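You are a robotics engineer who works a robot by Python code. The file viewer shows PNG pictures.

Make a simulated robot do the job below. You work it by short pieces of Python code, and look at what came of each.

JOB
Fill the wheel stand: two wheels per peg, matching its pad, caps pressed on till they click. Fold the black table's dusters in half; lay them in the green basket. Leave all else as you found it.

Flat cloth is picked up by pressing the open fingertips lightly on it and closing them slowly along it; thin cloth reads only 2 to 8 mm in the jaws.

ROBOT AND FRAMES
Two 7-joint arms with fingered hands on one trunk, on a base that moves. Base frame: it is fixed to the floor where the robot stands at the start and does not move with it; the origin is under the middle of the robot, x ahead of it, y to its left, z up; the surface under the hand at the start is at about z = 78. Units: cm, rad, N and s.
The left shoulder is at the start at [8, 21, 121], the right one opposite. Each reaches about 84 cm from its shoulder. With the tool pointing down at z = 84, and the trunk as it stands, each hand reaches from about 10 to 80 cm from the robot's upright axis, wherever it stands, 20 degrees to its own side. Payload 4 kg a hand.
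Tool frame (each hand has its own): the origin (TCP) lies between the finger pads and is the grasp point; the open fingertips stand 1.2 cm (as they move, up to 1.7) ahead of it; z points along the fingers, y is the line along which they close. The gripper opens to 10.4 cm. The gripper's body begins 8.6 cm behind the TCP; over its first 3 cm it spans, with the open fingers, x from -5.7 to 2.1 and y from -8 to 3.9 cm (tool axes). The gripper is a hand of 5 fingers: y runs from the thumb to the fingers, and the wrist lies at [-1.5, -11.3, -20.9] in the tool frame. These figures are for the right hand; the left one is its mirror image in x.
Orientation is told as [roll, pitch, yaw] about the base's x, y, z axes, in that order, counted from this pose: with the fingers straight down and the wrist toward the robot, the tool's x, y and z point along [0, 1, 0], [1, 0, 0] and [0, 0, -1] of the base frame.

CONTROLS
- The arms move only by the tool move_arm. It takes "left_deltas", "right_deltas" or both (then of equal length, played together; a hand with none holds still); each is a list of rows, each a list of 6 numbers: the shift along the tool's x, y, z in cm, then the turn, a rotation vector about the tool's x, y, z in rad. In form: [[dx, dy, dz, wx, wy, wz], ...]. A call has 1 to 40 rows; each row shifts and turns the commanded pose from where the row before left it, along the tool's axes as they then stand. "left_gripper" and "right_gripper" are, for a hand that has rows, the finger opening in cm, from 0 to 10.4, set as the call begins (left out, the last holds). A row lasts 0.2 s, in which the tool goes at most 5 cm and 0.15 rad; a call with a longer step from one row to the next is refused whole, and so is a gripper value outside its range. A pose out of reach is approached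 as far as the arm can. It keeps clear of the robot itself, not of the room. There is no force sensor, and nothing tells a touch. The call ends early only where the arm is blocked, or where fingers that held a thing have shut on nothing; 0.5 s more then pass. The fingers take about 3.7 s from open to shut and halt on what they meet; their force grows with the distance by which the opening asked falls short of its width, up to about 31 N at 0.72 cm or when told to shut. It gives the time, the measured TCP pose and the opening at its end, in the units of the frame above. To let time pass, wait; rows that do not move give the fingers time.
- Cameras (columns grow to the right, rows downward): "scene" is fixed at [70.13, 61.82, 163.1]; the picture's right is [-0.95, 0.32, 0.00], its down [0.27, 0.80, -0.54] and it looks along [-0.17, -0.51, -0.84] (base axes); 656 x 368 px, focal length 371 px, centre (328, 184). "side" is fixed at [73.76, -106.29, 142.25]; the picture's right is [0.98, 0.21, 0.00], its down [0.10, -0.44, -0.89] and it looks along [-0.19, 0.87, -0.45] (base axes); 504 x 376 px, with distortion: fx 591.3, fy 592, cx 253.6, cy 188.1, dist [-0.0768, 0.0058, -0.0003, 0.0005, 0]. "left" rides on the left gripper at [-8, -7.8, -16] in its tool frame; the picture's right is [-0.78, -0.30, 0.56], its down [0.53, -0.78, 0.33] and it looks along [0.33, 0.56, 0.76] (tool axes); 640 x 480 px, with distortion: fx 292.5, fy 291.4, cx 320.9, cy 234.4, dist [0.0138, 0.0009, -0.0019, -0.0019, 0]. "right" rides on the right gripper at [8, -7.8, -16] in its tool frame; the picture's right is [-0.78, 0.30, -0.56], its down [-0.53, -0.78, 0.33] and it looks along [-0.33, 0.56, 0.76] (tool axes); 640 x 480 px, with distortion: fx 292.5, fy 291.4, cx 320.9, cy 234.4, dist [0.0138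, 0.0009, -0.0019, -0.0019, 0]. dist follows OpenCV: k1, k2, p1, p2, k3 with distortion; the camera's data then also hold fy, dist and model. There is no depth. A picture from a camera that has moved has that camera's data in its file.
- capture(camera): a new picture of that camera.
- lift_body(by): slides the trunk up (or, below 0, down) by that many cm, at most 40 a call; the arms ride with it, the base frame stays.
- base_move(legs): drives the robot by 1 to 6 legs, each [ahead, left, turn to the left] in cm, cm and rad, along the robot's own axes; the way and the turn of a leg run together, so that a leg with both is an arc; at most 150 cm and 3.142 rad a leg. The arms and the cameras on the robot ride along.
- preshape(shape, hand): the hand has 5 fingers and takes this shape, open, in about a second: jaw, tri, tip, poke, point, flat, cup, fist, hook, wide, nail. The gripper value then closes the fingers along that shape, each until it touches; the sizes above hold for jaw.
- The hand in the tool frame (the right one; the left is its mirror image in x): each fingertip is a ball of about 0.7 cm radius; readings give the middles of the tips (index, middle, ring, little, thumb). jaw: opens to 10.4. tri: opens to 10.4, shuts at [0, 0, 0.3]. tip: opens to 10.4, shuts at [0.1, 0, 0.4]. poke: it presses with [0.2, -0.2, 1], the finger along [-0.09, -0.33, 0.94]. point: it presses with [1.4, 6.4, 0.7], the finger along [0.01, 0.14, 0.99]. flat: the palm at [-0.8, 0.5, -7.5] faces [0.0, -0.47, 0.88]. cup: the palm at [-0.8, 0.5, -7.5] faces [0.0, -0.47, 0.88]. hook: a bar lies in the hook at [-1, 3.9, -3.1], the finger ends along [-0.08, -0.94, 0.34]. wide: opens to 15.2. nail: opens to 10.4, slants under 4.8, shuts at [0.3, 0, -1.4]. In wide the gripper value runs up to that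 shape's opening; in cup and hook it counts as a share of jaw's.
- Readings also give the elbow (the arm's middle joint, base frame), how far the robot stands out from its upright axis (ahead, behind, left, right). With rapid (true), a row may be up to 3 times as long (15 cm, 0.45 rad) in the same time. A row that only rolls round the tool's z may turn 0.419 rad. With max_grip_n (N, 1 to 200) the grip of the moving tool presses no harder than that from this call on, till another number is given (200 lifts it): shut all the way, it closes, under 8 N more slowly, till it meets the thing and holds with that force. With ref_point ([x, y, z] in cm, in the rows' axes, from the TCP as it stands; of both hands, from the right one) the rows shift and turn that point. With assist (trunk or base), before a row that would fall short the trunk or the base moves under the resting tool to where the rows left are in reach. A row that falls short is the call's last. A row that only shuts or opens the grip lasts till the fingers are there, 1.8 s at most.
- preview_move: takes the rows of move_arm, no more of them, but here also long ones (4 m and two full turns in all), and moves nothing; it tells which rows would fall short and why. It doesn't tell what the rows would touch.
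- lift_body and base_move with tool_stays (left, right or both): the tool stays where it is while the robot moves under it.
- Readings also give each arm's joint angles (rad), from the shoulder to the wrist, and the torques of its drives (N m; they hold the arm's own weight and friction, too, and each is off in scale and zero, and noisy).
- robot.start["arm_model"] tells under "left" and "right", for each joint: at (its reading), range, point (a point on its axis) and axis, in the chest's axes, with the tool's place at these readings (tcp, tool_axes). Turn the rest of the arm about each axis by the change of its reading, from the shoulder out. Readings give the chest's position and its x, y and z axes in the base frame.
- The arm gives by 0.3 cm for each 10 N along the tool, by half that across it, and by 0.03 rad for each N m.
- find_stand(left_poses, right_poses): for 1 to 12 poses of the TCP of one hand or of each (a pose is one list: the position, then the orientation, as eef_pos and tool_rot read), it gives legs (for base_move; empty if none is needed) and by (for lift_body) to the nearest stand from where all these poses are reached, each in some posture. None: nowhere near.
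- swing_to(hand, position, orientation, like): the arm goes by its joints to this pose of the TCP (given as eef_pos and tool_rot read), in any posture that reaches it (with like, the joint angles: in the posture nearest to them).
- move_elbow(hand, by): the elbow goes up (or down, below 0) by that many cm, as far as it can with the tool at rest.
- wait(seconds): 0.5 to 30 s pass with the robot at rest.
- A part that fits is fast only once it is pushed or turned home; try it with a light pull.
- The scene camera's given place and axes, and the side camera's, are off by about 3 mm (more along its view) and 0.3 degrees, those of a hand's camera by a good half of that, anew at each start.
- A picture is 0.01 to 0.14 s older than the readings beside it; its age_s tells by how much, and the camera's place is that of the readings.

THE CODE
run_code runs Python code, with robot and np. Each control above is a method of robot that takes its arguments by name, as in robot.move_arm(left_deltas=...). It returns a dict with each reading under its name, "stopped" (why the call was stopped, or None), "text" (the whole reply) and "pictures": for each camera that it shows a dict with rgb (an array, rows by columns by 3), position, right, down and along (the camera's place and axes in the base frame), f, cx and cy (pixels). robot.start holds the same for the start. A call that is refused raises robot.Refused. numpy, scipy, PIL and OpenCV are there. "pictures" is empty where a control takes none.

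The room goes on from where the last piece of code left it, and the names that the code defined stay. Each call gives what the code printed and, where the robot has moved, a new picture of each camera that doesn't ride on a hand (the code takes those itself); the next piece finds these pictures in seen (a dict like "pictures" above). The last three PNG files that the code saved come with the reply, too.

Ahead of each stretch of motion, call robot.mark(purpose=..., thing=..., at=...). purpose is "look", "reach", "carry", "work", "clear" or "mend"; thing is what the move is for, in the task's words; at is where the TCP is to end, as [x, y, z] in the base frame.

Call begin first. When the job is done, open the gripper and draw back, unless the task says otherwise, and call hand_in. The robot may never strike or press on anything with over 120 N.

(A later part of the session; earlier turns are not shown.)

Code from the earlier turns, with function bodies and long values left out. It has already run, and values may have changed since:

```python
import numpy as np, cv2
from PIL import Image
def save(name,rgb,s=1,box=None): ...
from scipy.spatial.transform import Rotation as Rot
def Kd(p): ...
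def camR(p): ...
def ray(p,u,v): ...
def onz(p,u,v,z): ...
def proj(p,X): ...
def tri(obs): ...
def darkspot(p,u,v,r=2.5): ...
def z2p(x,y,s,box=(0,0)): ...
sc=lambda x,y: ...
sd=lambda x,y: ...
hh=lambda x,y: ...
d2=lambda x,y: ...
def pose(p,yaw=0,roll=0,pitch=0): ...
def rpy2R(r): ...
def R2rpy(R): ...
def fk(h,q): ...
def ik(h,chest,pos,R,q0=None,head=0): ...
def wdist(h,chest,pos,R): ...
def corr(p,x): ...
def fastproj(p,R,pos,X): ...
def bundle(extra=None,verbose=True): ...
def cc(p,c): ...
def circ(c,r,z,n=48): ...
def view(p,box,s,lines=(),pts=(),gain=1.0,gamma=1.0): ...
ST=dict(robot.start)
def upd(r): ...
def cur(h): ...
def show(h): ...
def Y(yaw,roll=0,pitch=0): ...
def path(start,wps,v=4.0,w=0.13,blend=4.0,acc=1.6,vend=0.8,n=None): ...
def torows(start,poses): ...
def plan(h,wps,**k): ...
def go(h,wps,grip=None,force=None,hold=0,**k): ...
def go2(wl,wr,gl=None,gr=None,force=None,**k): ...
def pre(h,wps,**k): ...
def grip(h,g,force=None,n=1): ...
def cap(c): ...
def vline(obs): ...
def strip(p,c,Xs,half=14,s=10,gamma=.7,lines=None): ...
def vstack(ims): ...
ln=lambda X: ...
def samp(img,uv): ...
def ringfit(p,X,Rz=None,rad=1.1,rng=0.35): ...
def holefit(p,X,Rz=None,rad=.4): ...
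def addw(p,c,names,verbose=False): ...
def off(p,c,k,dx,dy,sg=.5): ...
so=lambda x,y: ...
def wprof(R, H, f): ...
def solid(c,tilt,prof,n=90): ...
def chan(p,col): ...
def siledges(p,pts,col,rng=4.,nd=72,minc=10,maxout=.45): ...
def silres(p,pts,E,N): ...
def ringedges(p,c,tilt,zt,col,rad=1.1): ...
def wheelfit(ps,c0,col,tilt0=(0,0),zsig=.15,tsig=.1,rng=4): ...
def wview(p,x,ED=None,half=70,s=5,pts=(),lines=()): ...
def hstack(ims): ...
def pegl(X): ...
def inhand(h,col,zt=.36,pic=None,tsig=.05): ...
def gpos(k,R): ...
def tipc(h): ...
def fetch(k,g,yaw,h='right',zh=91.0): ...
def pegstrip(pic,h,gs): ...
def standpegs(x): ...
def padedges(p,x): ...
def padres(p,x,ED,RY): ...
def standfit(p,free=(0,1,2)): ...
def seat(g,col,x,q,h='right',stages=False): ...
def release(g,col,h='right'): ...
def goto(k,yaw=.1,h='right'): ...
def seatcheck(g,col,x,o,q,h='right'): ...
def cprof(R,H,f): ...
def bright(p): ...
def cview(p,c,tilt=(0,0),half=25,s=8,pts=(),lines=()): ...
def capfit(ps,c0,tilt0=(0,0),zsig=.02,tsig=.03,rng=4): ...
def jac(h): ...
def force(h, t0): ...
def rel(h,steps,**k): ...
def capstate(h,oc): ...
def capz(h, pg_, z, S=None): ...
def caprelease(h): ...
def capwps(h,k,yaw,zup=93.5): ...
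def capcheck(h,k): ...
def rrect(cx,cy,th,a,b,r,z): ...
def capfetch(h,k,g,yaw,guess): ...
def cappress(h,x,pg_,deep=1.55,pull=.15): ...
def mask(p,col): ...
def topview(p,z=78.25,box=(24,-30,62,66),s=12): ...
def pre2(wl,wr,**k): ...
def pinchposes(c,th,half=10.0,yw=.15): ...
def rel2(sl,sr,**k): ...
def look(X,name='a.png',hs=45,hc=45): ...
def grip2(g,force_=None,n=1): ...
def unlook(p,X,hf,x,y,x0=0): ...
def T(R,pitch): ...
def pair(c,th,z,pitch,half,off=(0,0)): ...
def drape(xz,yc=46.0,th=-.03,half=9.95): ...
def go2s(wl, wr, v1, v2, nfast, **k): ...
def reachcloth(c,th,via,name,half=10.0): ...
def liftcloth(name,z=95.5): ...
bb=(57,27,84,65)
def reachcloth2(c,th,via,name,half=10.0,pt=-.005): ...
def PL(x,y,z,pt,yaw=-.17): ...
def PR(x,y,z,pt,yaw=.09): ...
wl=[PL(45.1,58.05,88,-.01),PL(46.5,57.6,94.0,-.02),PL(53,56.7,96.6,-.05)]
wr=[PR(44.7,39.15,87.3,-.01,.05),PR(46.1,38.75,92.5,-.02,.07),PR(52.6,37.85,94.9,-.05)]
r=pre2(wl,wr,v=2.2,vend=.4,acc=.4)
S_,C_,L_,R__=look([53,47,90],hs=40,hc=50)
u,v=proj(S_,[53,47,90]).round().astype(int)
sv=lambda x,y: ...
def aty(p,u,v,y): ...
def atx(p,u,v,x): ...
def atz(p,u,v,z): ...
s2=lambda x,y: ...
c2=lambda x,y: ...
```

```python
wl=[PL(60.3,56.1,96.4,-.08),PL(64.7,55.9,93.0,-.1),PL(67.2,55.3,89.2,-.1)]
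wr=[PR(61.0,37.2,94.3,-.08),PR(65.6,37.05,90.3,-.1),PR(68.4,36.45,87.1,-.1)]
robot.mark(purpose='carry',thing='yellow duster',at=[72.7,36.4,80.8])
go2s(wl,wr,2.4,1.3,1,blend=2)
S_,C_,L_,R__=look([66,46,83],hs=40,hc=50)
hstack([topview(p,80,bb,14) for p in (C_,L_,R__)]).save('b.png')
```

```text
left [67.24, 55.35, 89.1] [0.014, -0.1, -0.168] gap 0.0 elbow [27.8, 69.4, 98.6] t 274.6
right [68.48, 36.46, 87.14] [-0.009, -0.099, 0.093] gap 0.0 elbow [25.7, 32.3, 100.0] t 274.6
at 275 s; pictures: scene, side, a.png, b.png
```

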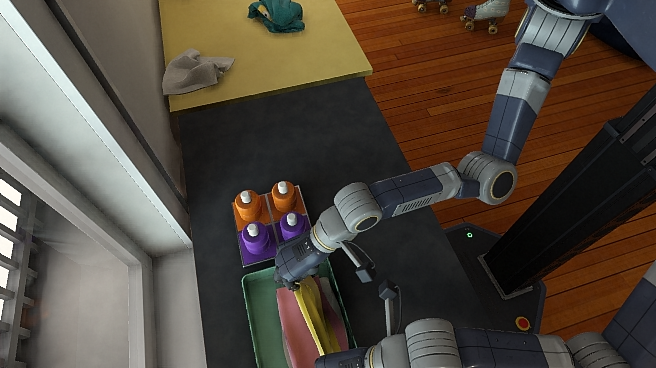

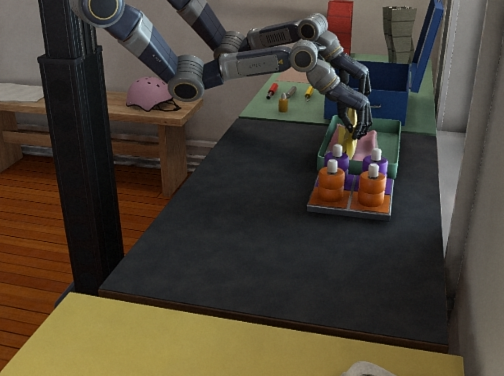

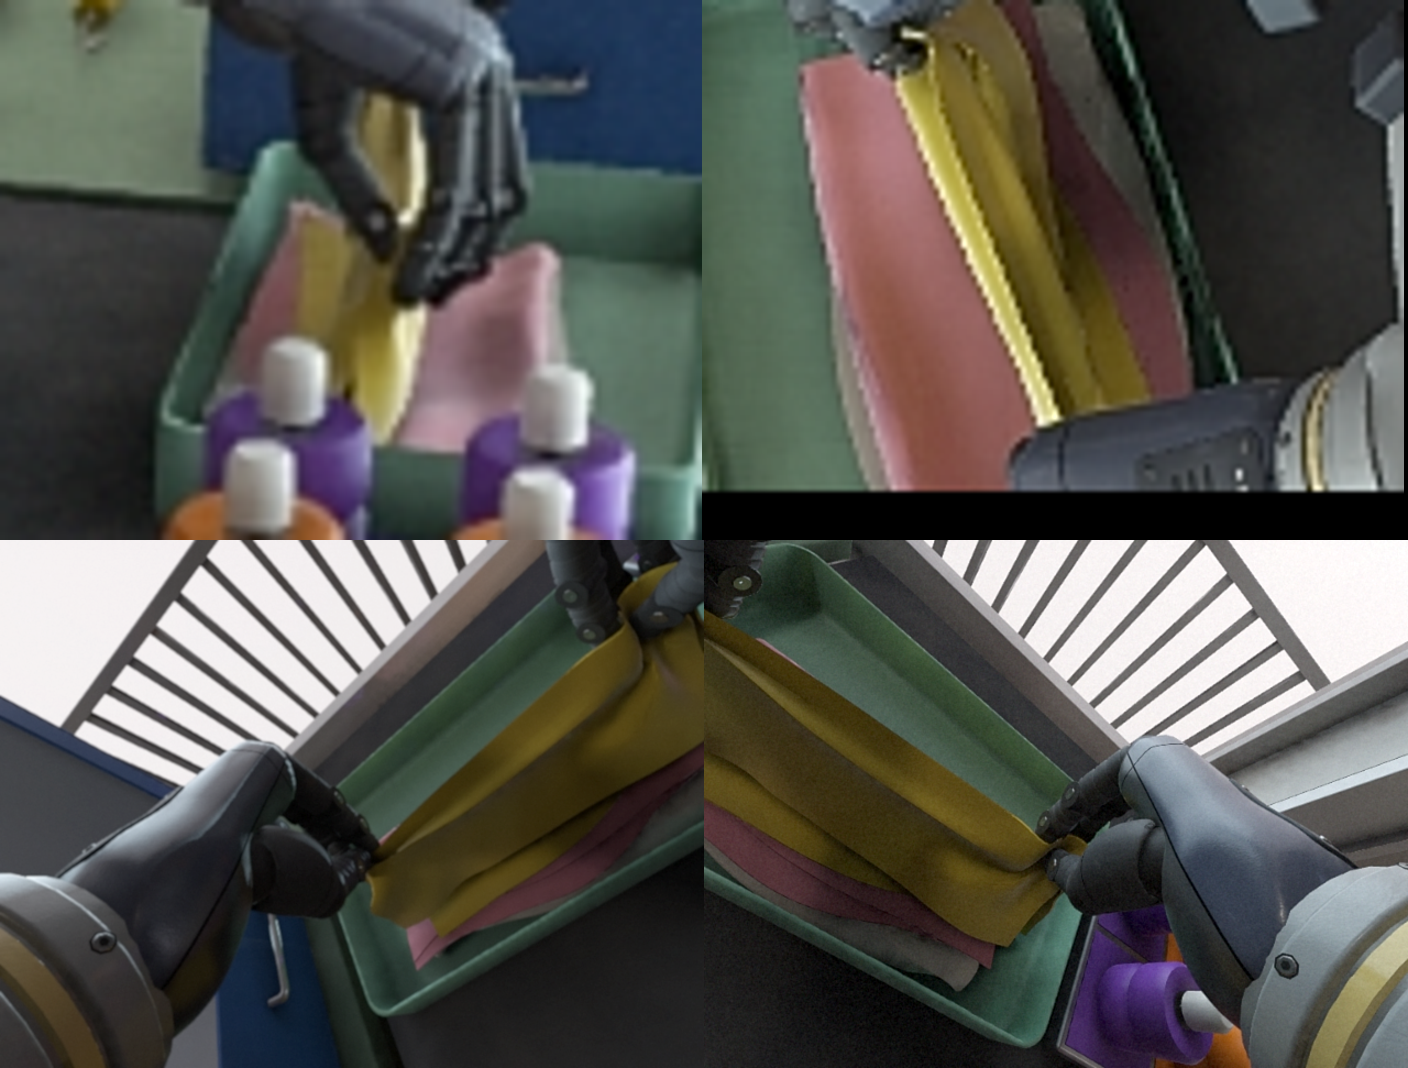

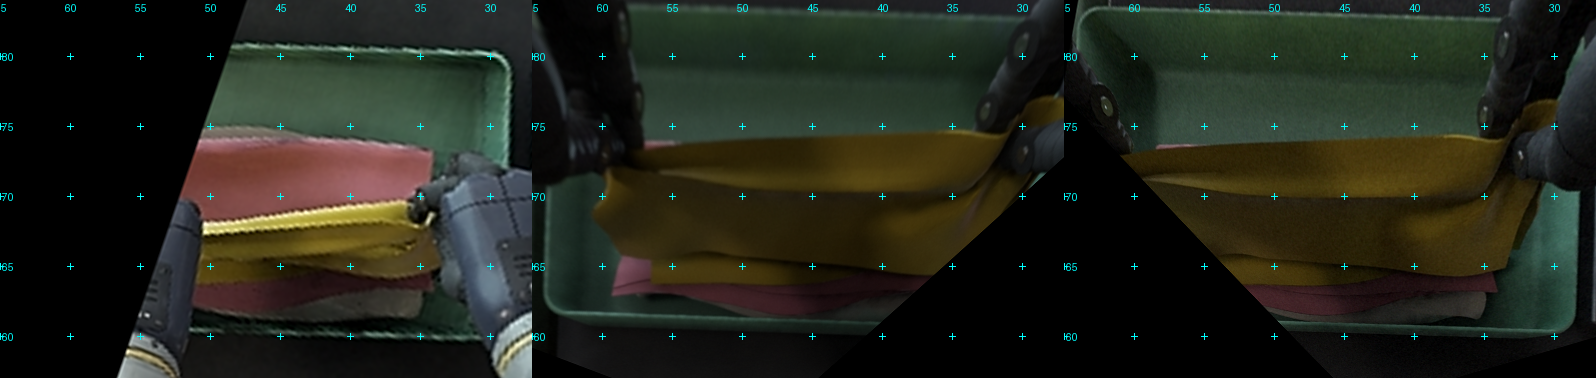

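```python
hstack([view(L_,(310,260,490,410),4.4,gamma=.55),view(R__,(170,260,350,410),4.4,gamma=.55)]).save('a.png')
view(S_,(325,110,385,160),14,gamma=.7).save('b.png')
hstack([topview(p,80.3,(59,29,74,63),24) for p in (L_,R__)]).save('c.png')
```

```text
at 275 s; pictures: a.png, b.png, c.png
```

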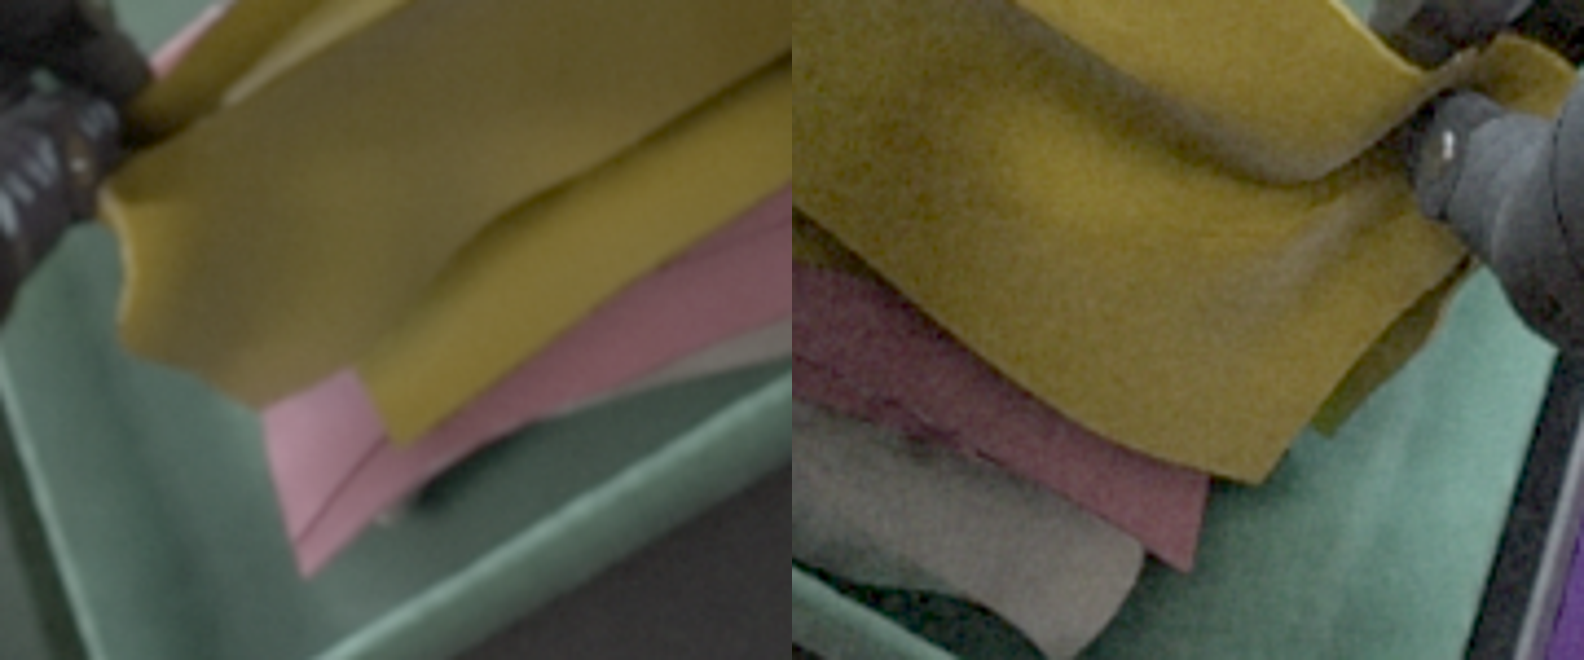

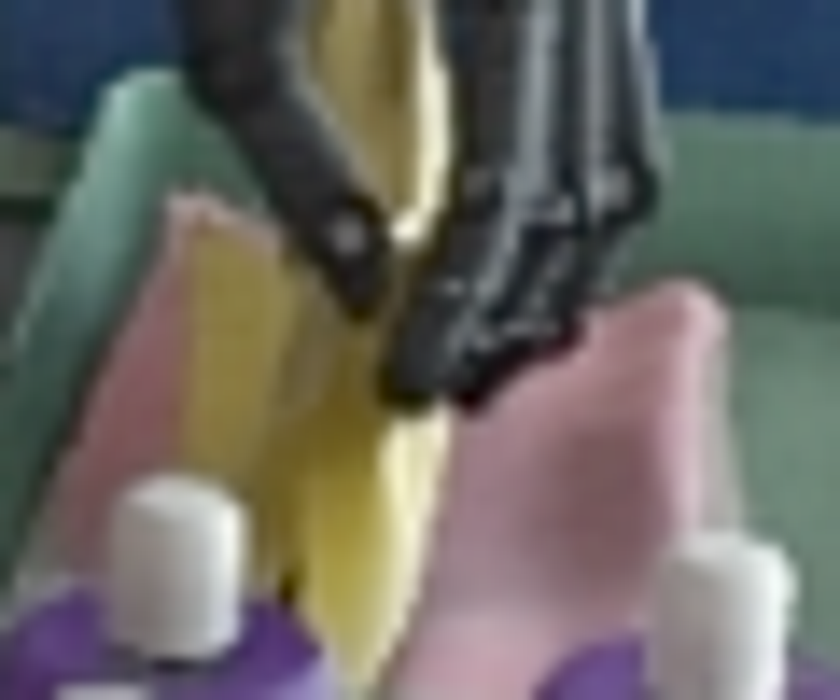

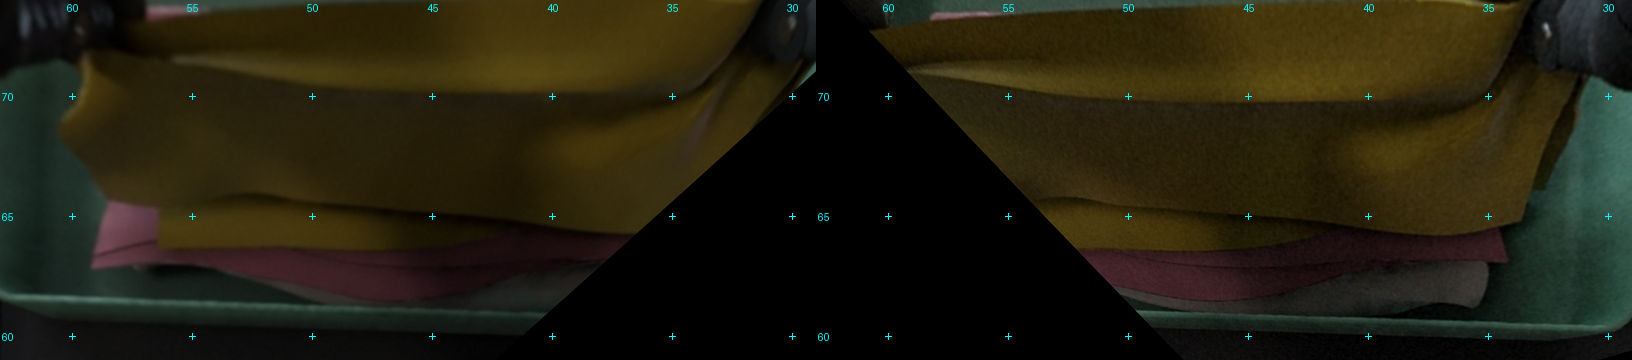

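```python
def PRr(x,y,z,pt,roll,yaw=.09): return (np.array([x,y,z],float),Rot.from_rotvec([roll,0,0]).as_matrix()@T(Y(yaw),pt))
tp=np.array(ST['right_fingertips'])
for roll in (-.1,.1):
    p_,R_=PRr(73.2,35.5,81.2,-.08,roll); print(roll,(tp@R_.T+p_).round(1).tolist())
wl=[PL(65.9,54.3,89.7,-.1),PL(66.3,54.2,88.5,-.1)]
wr=[PRr(68.9,35.5,87.6,-.1,-.03),PRr(69.4,35.45,86.6,-.1,-.05)]
robot.mark(purpose='carry',thing='yellow duster',at=[73.2,35.5,81.2])
go2(wl,wr,v=.8,vend=.4,acc=.4,blend=.5)
S_,C_,L_,R__=look([66,46,83],hs=40,hc=50)
hstack([topview(p,80.3,(59,29,74,63),24) for p in (L_,R__)]).save('c.png')
```

```text
-0.1 [[73.5, 36.4, 80.8], [74.5, 34.4, 80.8], [73.5, 32.7, 81.5], [73.6, 31.4, 82.8], [73.2, 35.1, 81.2]]
0.1 [[73.5, 36.5, 81.0], [74.5, 34.5, 80.6], [73.5, 32.7, 80.9], [73.6, 31.2, 82.0], [73.2, 35.1, 81.1]]
left [66.3, 54.17, 88.61] [0.014, -0.101, -0.168] gap 0.0 elbow [27.2, 69.0, 98.0] t 275.8
right [69.39, 35.49, 86.54] [-0.058, -0.098, 0.098] gap 0.0 elbow [26.5, 31.9, 100.3] t 275.8
at 276 s; pictures: scene, side, a.png, c.png
```

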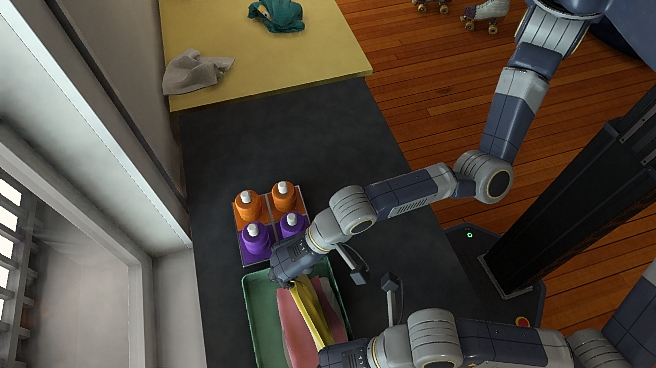

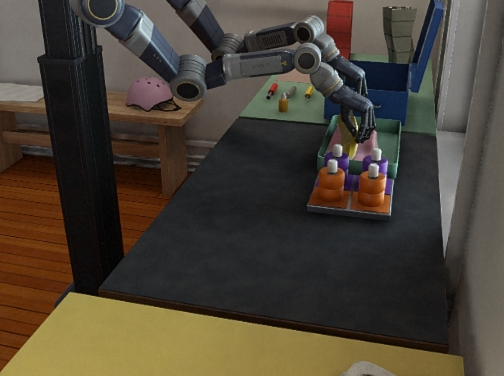

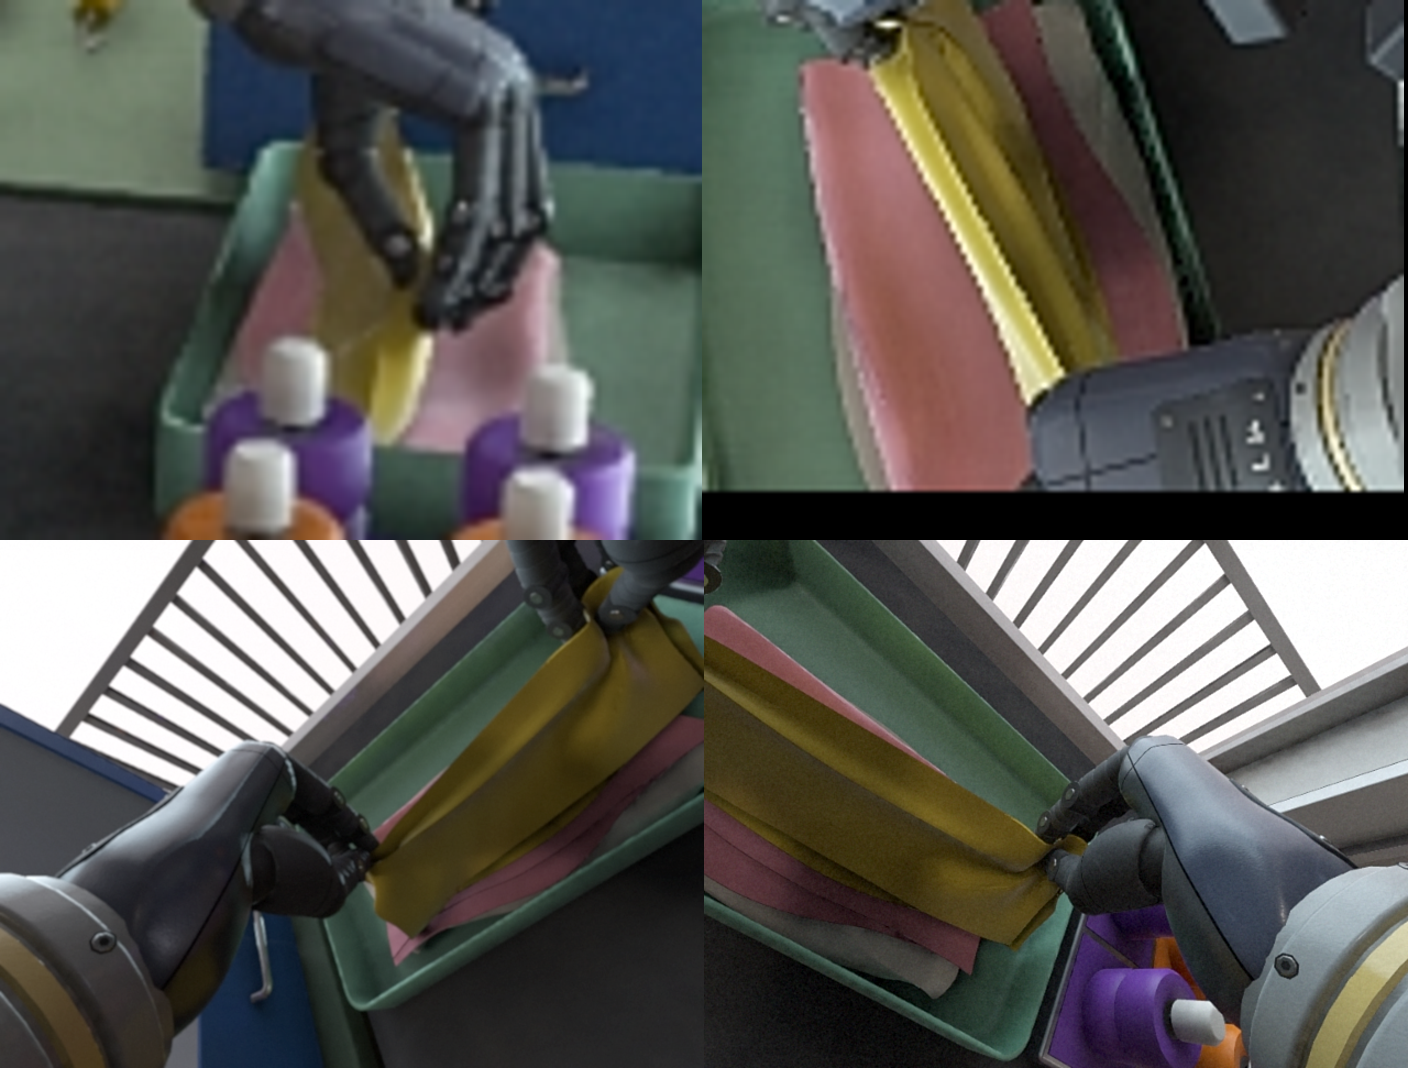

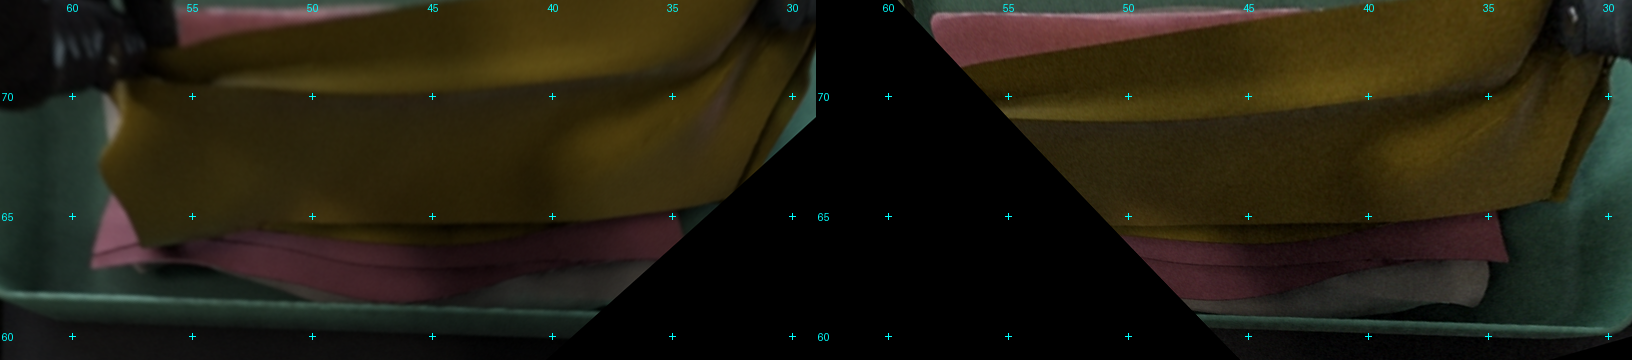

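```python
wl=[PL(69.0,54.25,86.9,-.1,-.2),PL(71.2,54.3,84.2,-.1,-.22),PL(72.2,54.3,81.3,-.09,-.22)]
wr=[PRr(71.4,35.5,85.0,-.1,-.05,.12),PRr(72.8,35.5,82.9,-.1,-.05,.14),PRr(73.3,35.55,81.0,-.09,-.05,.14)]
r=pre2(wl,wr,v=1.2,vend=.4,acc=.4,blend=1.5); assert r['text'].startswith('every')
robot.mark(purpose='carry',thing='yellow duster',at=[73.3,35.55,81.0])
go2(wl,wr,v=1.2,vend=.4,acc=.4,blend=1.5)
S_,C_,L_,R__=look([70,46,81],hs=40,hc=50)
hstack([topview(p,80.3,(59,29,80,63),20) for p in (L_,R__)]).save('c.png')
```

```text
every row is in reach
left fingertips at the last pose, as now bent (base frame): [[72.9, 53.7, 80.8], [73.3, 55.4, 80.9], [72.8, 57.2, 81.2], [73.2, 58.6, 82.6], [72.4, 54.7, 81.4]]
right fingertips at the last pose, as now bent (base frame): [[73.5, 36.4, 80.6], [74.5, 34.4, 80.6], [73.6, 32.7, 81.2], [73.9, 31.4, 82.5], [73.2, 34.9, 81.0]]
left [72.21, 54.38, 81.32] [0.019, -0.091, -0.224] gap 0.0 elbow [30.6, 67.4, 100.2] t 278.5
right [73.27, 35.56, 81.09] [-0.063, -0.084, 0.143] gap 0.0 elbow [30.2, 30.0, 102.3] t 278.5
at 279 s; pictures: scene, side, a.png, c.png
```

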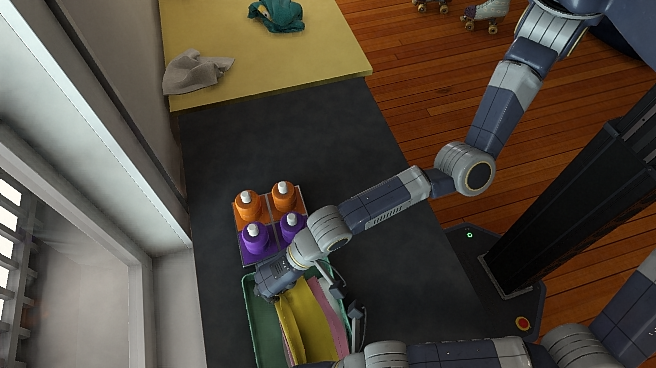

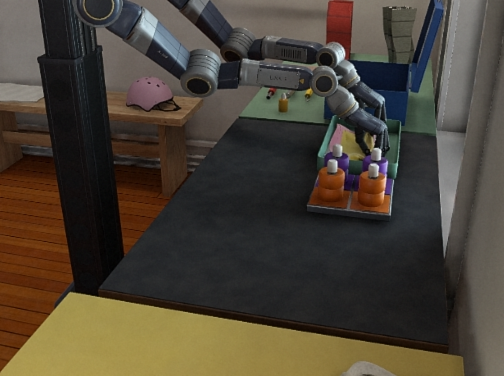

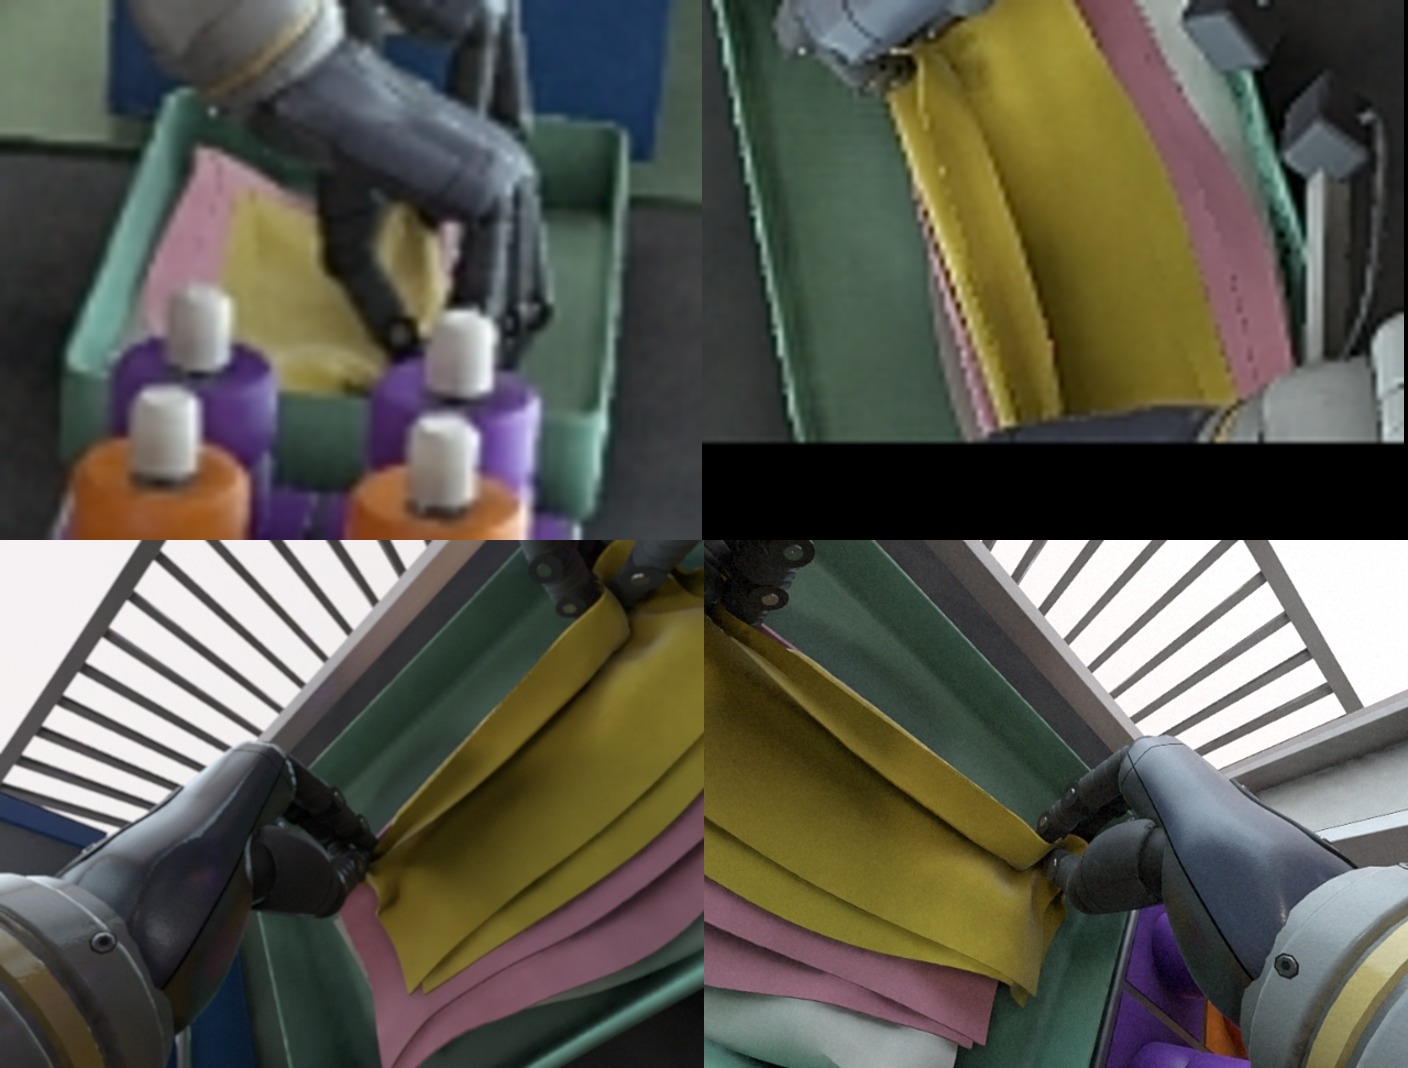

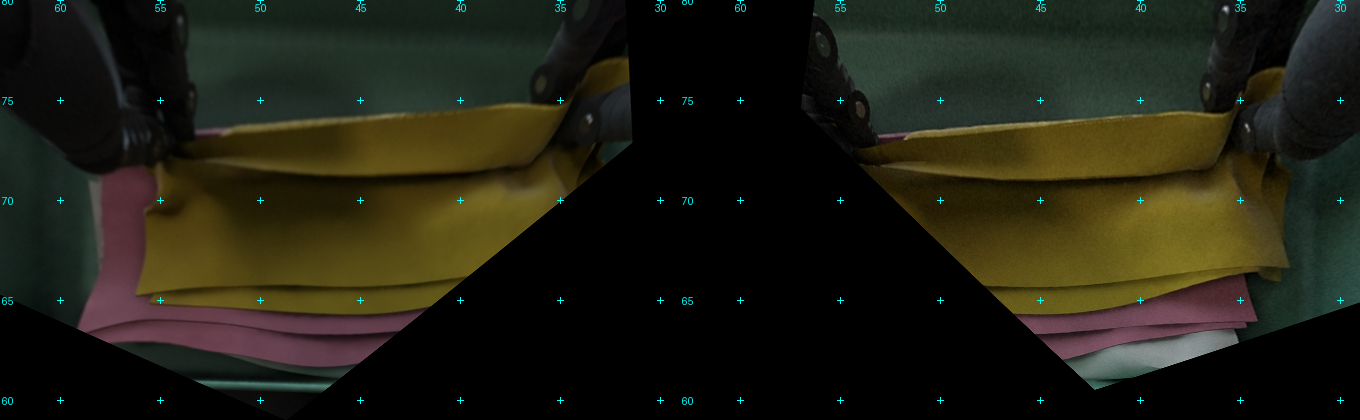

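```python
robot.mark(purpose='clear',thing='yellow duster',at=[76.7,35.6,87])
grip2(2.3)
sl=[[.7,0,-.1],[.9,0,0],[.9,0,.1],[.8,0,.4],[.7,0,.8],[.4,0,1.5],[0,0,1.8],[-.3,0,1.2]]
sr=[[.5,0,0],[.7,0,0],[.6,0,.2],[.6,0,.5],[.7,0,.8],[.6,0,1.4],[0,0,1.8],[-.3,0,1.2]]
rel2(sl,sr)
S_,C_,L_,R__=look([71,46,81],hs=40,hc=50)
hstack([topview(p,80.3,(59,29,81,63),15) for p in (C_,L_,R__)]).save('c.png')
```

```text
left [72.21, 54.44, 81.28] [0.021, -0.091, -0.224] gap 2.51 elbow [30.6, 67.4, 100.2] t 279.6
right [73.25, 35.46, 80.96] [-0.065, -0.082, 0.143] gap 2.47 elbow [30.19, 29.9, 102.2] t 279.6
[[-0.66, 1.86, 0.43], [1.09, 1.93, 0.45], [2.78, 1.86, -0.01], [4.22, 2.13, -1.18], [0.04, -1.96, 0.23]] [[0.67, 1.9, 0.36], [-1.01, 1.83, 0.33], [-2.85, 2.06, -0.07], [-4.23, 2.14, -1.27], [-0.01, -2.06, 0.27]]
left [76.33, 54.47, 86.96] [0.026, -0.089, -0.223] gap 2.47 elbow [34.5, 66.4, 104.3] t 282.3
right [76.59, 35.45, 86.91] [-0.063, -0.082, 0.143] gap 2.36 elbow [33.4, 30.1, 106.4] t 282.3
at 282 s; pictures: scene, side, a.png, c.png
```

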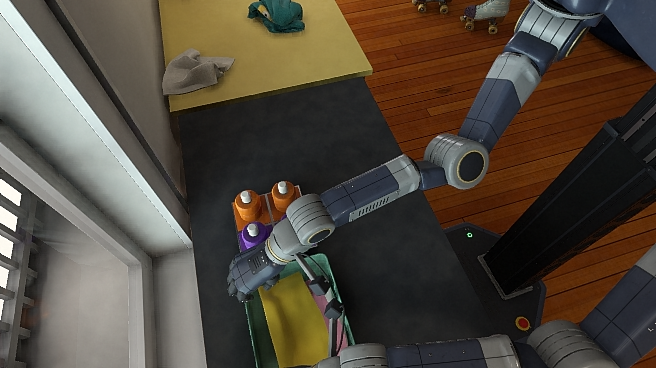

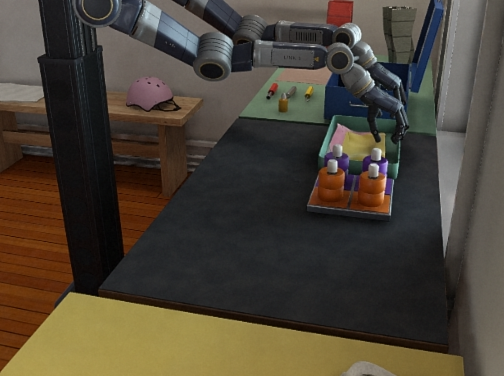

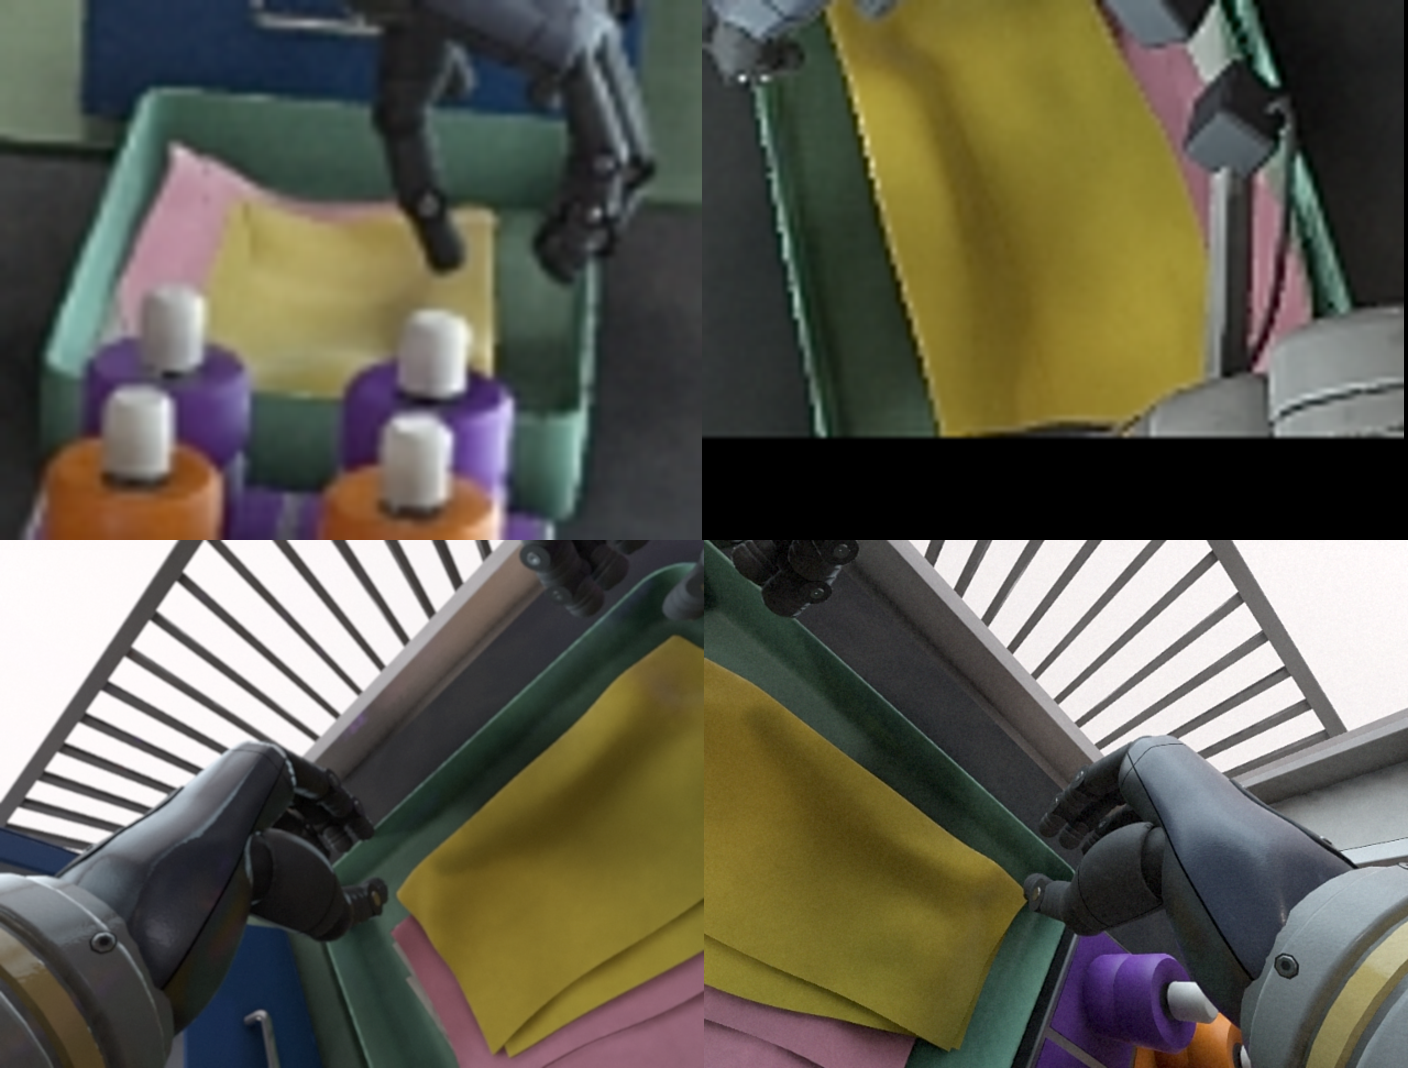

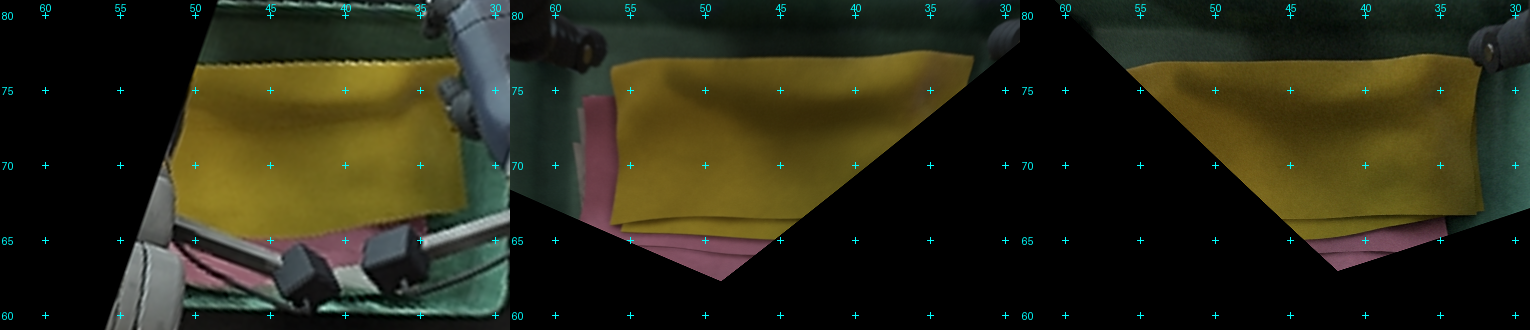

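```python
u,v=proj(S_,[71,46,81]).round().astype(int)
sv=lambda x,y:(u-52+(x+.5)/6.75-.5,v-40+(y+.5)/6.75-.5)
print('fold left',tri([(S_,*sv(494,210)),(L_,361,321)]))
print('fold right',tri([(L_,677/1.1,(634-540)/1.1),(R__,(1000-704)/1.1,(866-540)/1.1)]))
# height of the fold in the middle: where scene and hand views of the far outline agree
def faredge(p,z,y):
    xs=np.arange(80,70,-.05); uv=proj(p,np.c_[xs,np.full_like(xs,y),np.full_like(xs,z)])
    c=cv2.remap(p['rgb'],uv[:,:1].astype('f4'),uv[:,1:].astype('f4'),cv2.INTER_LINEAR)[:,0].astype(float)
    k=np.nonzero((c[:,0]>c[:,1])&(c[:,0]>1.8*c[:,2])&(c[:,0]>45))[0]
    return round(xs[k[0]],2) if len(k) else None
for y in (38,42,46,49):
    print(y,[(z,faredge(C_,z,y),faredge(L_,z,y),faredge(R__,z,y)) for z in (79.5,80.5,81.5)])
view(S_,(315,110,410,185),10,gamma=.8).save('b.png')
```

```text
fold left (array([76.47318733, 56.13334194, 80.3102583 ]), [[0.1, -0.0], [0.2, 0.1]])
fold right (array([72.58403274, 38.63652478, 89.19560526]), [[-3.6, -2.1], [-2.0, 2.6]])
38 [(79.5, np.float64(77.05), np.float64(77.75), np.float64(77.55)), (80.5, np.float64(76.95), np.float64(77.25), np.float64(77.05)), (81.5, np.float64(76.85), np.float64(76.8), np.float64(76.6))]
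42 [(79.5, np.float64(77.0), np.float64(77.65), np.float64(77.4)), (80.5, np.float64(76.95), np.float64(77.1), np.float64(76.9)), (81.5, np.float64(76.9), np.float64(76.55), np.float64(76.4))]
46 [(79.5, np.float64(76.9), np.float64(77.65), np.float64(77.4)), (80.5, np.float64(76.8), np.float64(77.1), np.float64(76.85)), (81.5, np.float64(76.7), np.float64(76.6), np.float64(76.35))]
49 [(79.5, np.float64(76.75), np.float64(77.55), np.float64(77.3)), (80.5, np.float64(76.65), np.float64(77.05), np.float64(76.8)), (81.5, np.float64(76.6), np.float64(76.5), np.float64(76.3))]
at 282 s; pictures: b.png
```

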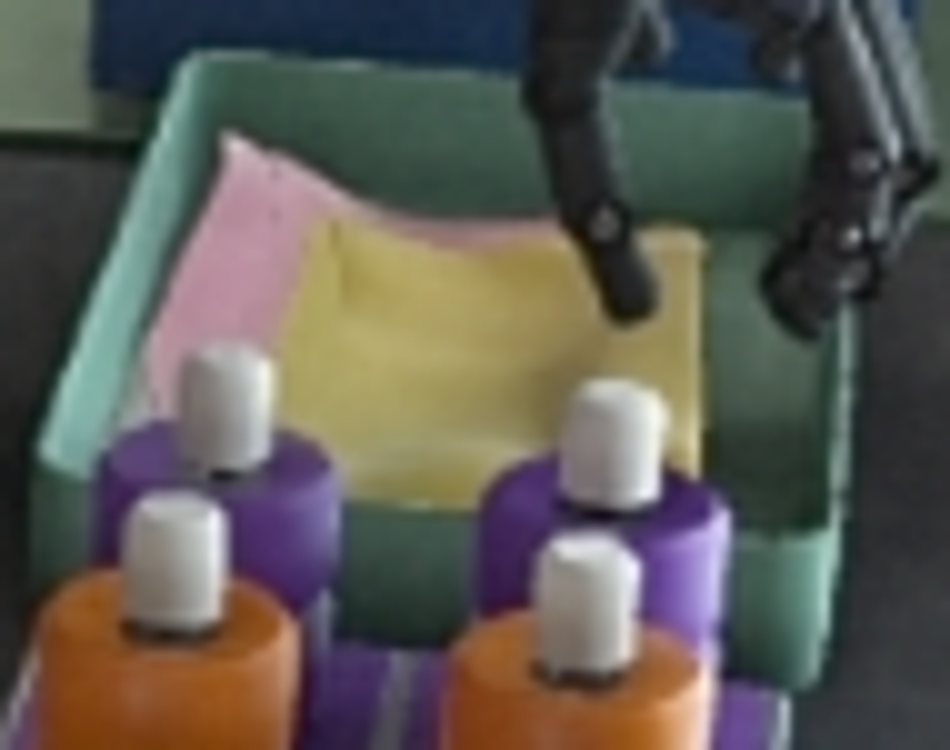

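```python
wl=[PL(72,55,93,-.08,-.2),PL(45,58,100,-.03,-.15)]
wr=[PRr(72,35.5,93,-.08,-.04,.14),PRr(45,33,100,-.03,0,.14)]
r=pre2(wl,wr,v=3.5,vend=.5,acc=.8); assert r['text'].startswith('every')
robot.mark(purpose='clear',thing='yellow duster',at=[45,33,100])
go2(wl,wr,gl=8,gr=8,v=3.5,vend=.5,acc=.8)
S_=cc(cap('side'),'side'); C_=cc(cap('scene'),'scene'); L_=cc(cap('left'),'left'); R__=cc(cap('right'),'right')
hstack([view(S_,(290,100,420,230),5.5,gamma=.85),view(C_,(215,165,375,368),3.5,gamma=.8)]).save('a.png')
hstack([view(L_,(0,0,640,480),1.2,gamma=.8),view(R__,(0,0,640,480),1.2,gamma=.8)]).save('b.png')
topview(C_,80,(55,0,86,60),16).save('c.png')
```

```text
every row is in reach
left fingertips at the last pose, as now bent (base frame): [[46.8, 57.0, 99.7], [47.1, 58.7, 99.7], [47.3, 60.4, 100.1], [47.7, 61.9, 101.4], [43.1, 58.2, 99.7]]
right fingertips at the last pose, as now bent (base frame): [[46.9, 33.8, 99.7], [47.1, 32.2, 99.7], [47.4, 30.5, 100.1], [47.7, 29.1, 101.4], [43.1, 32.7, 99.7]]
left [45.02, 57.89, 100.11] [0.002, -0.028, -0.152] gap 7.9 elbow [20.5, 72.2, 96.0] t 286.2
right [45.05, 32.99, 100.03] [-0.005, -0.024, 0.141] gap 8.13 elbow [16.0, 33.1, 96.3] t 286.2
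at 286 s; pictures: scene, side, a.png, b.png, c.png
```

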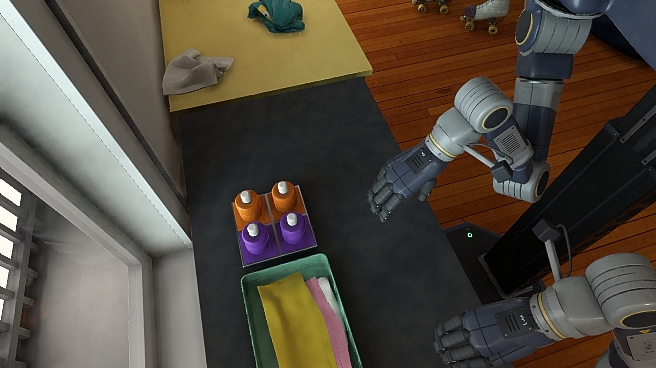

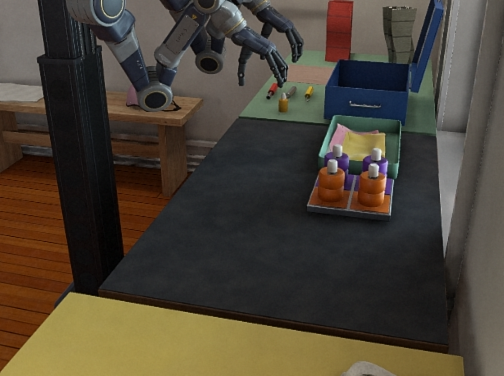

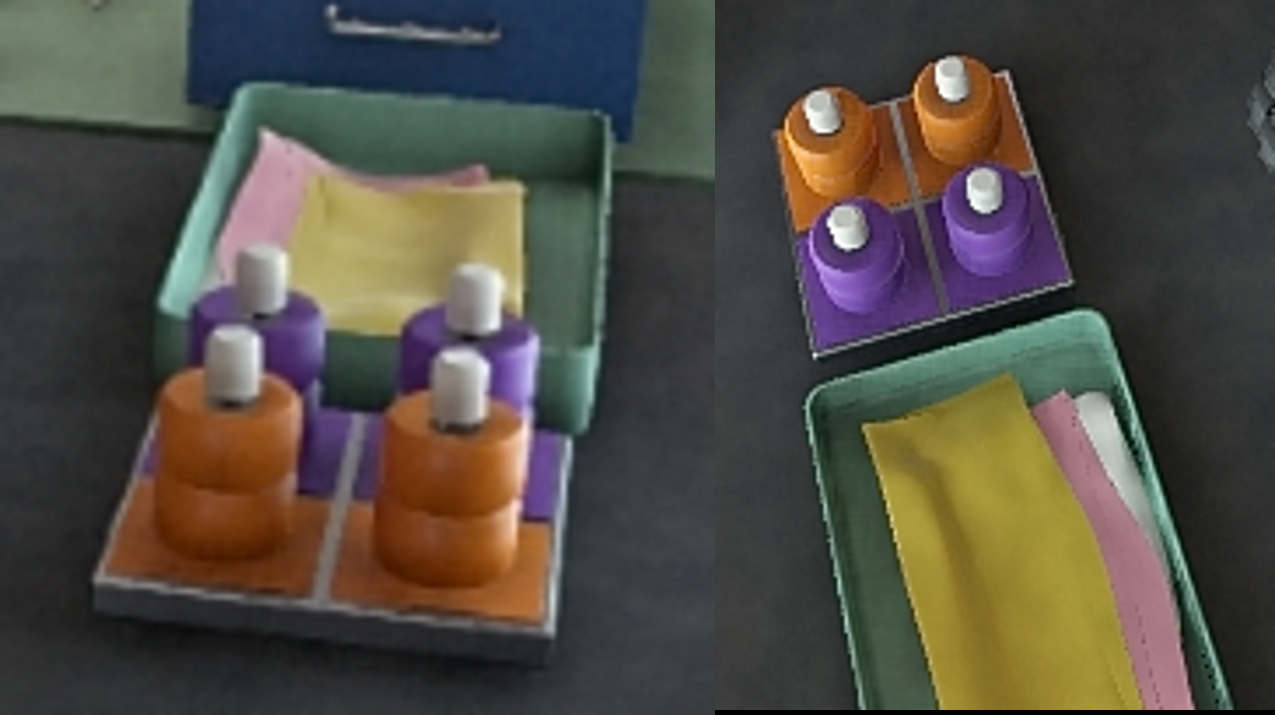

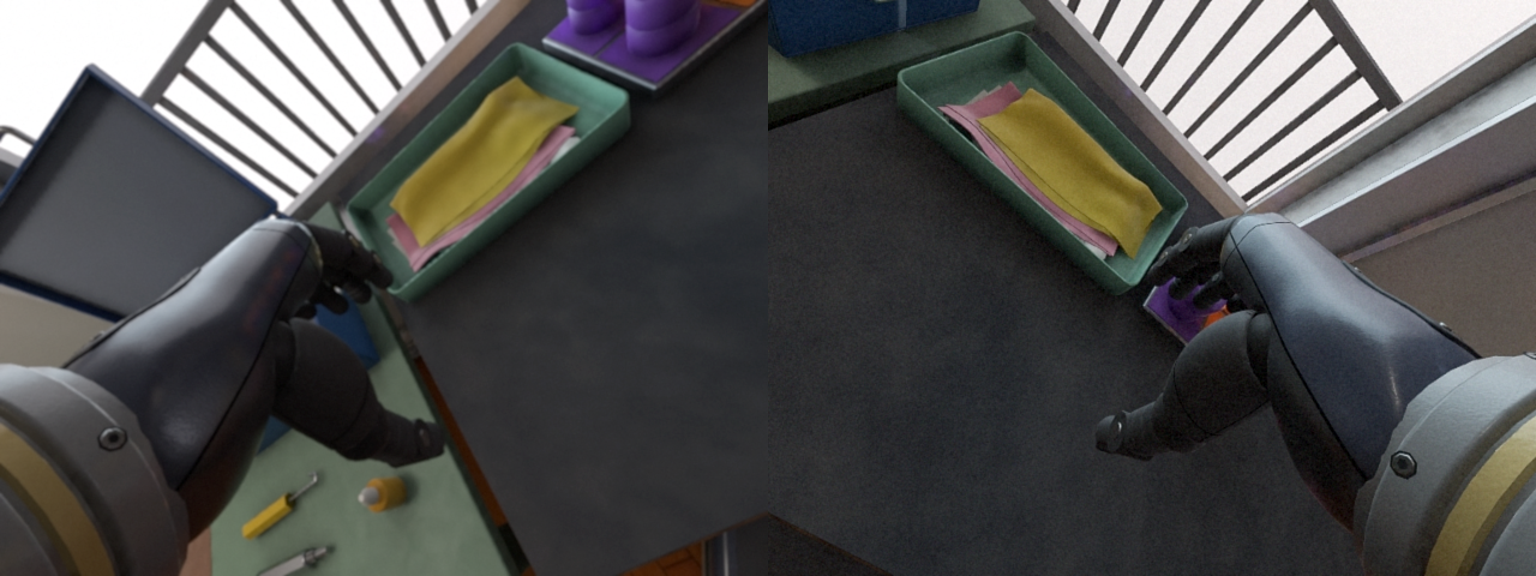

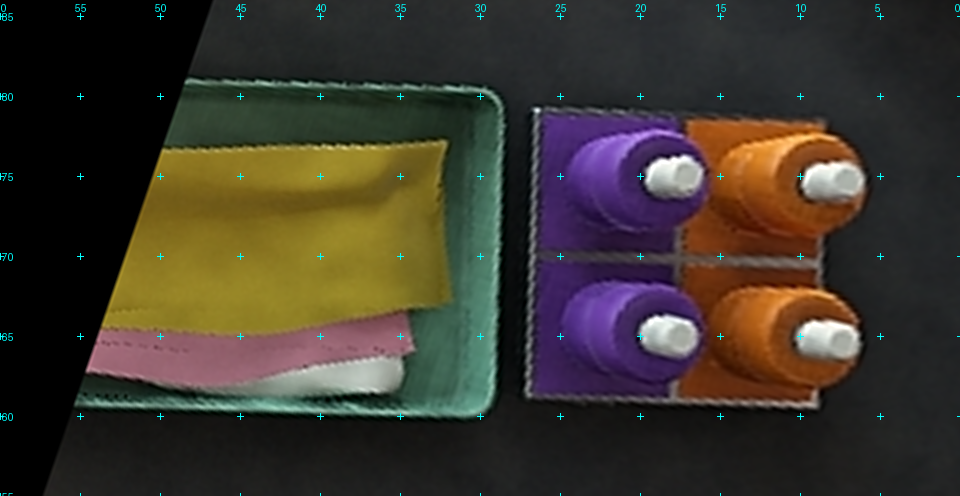

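```python
P0=robot.start['pictures']
a=hstack([Image.fromarray(P0['side']['rgb']).resize((756,564)),Image.fromarray(S_['rgb']).resize((756,564))])
b=hstack([Image.fromarray(P0['scene']['rgb']).resize((756,424)),Image.fromarray(C_['rgb']).resize((756,424))])
vstack([a,b]).save('a.png')
```

```text
at 286 s; pictures: a.png
```

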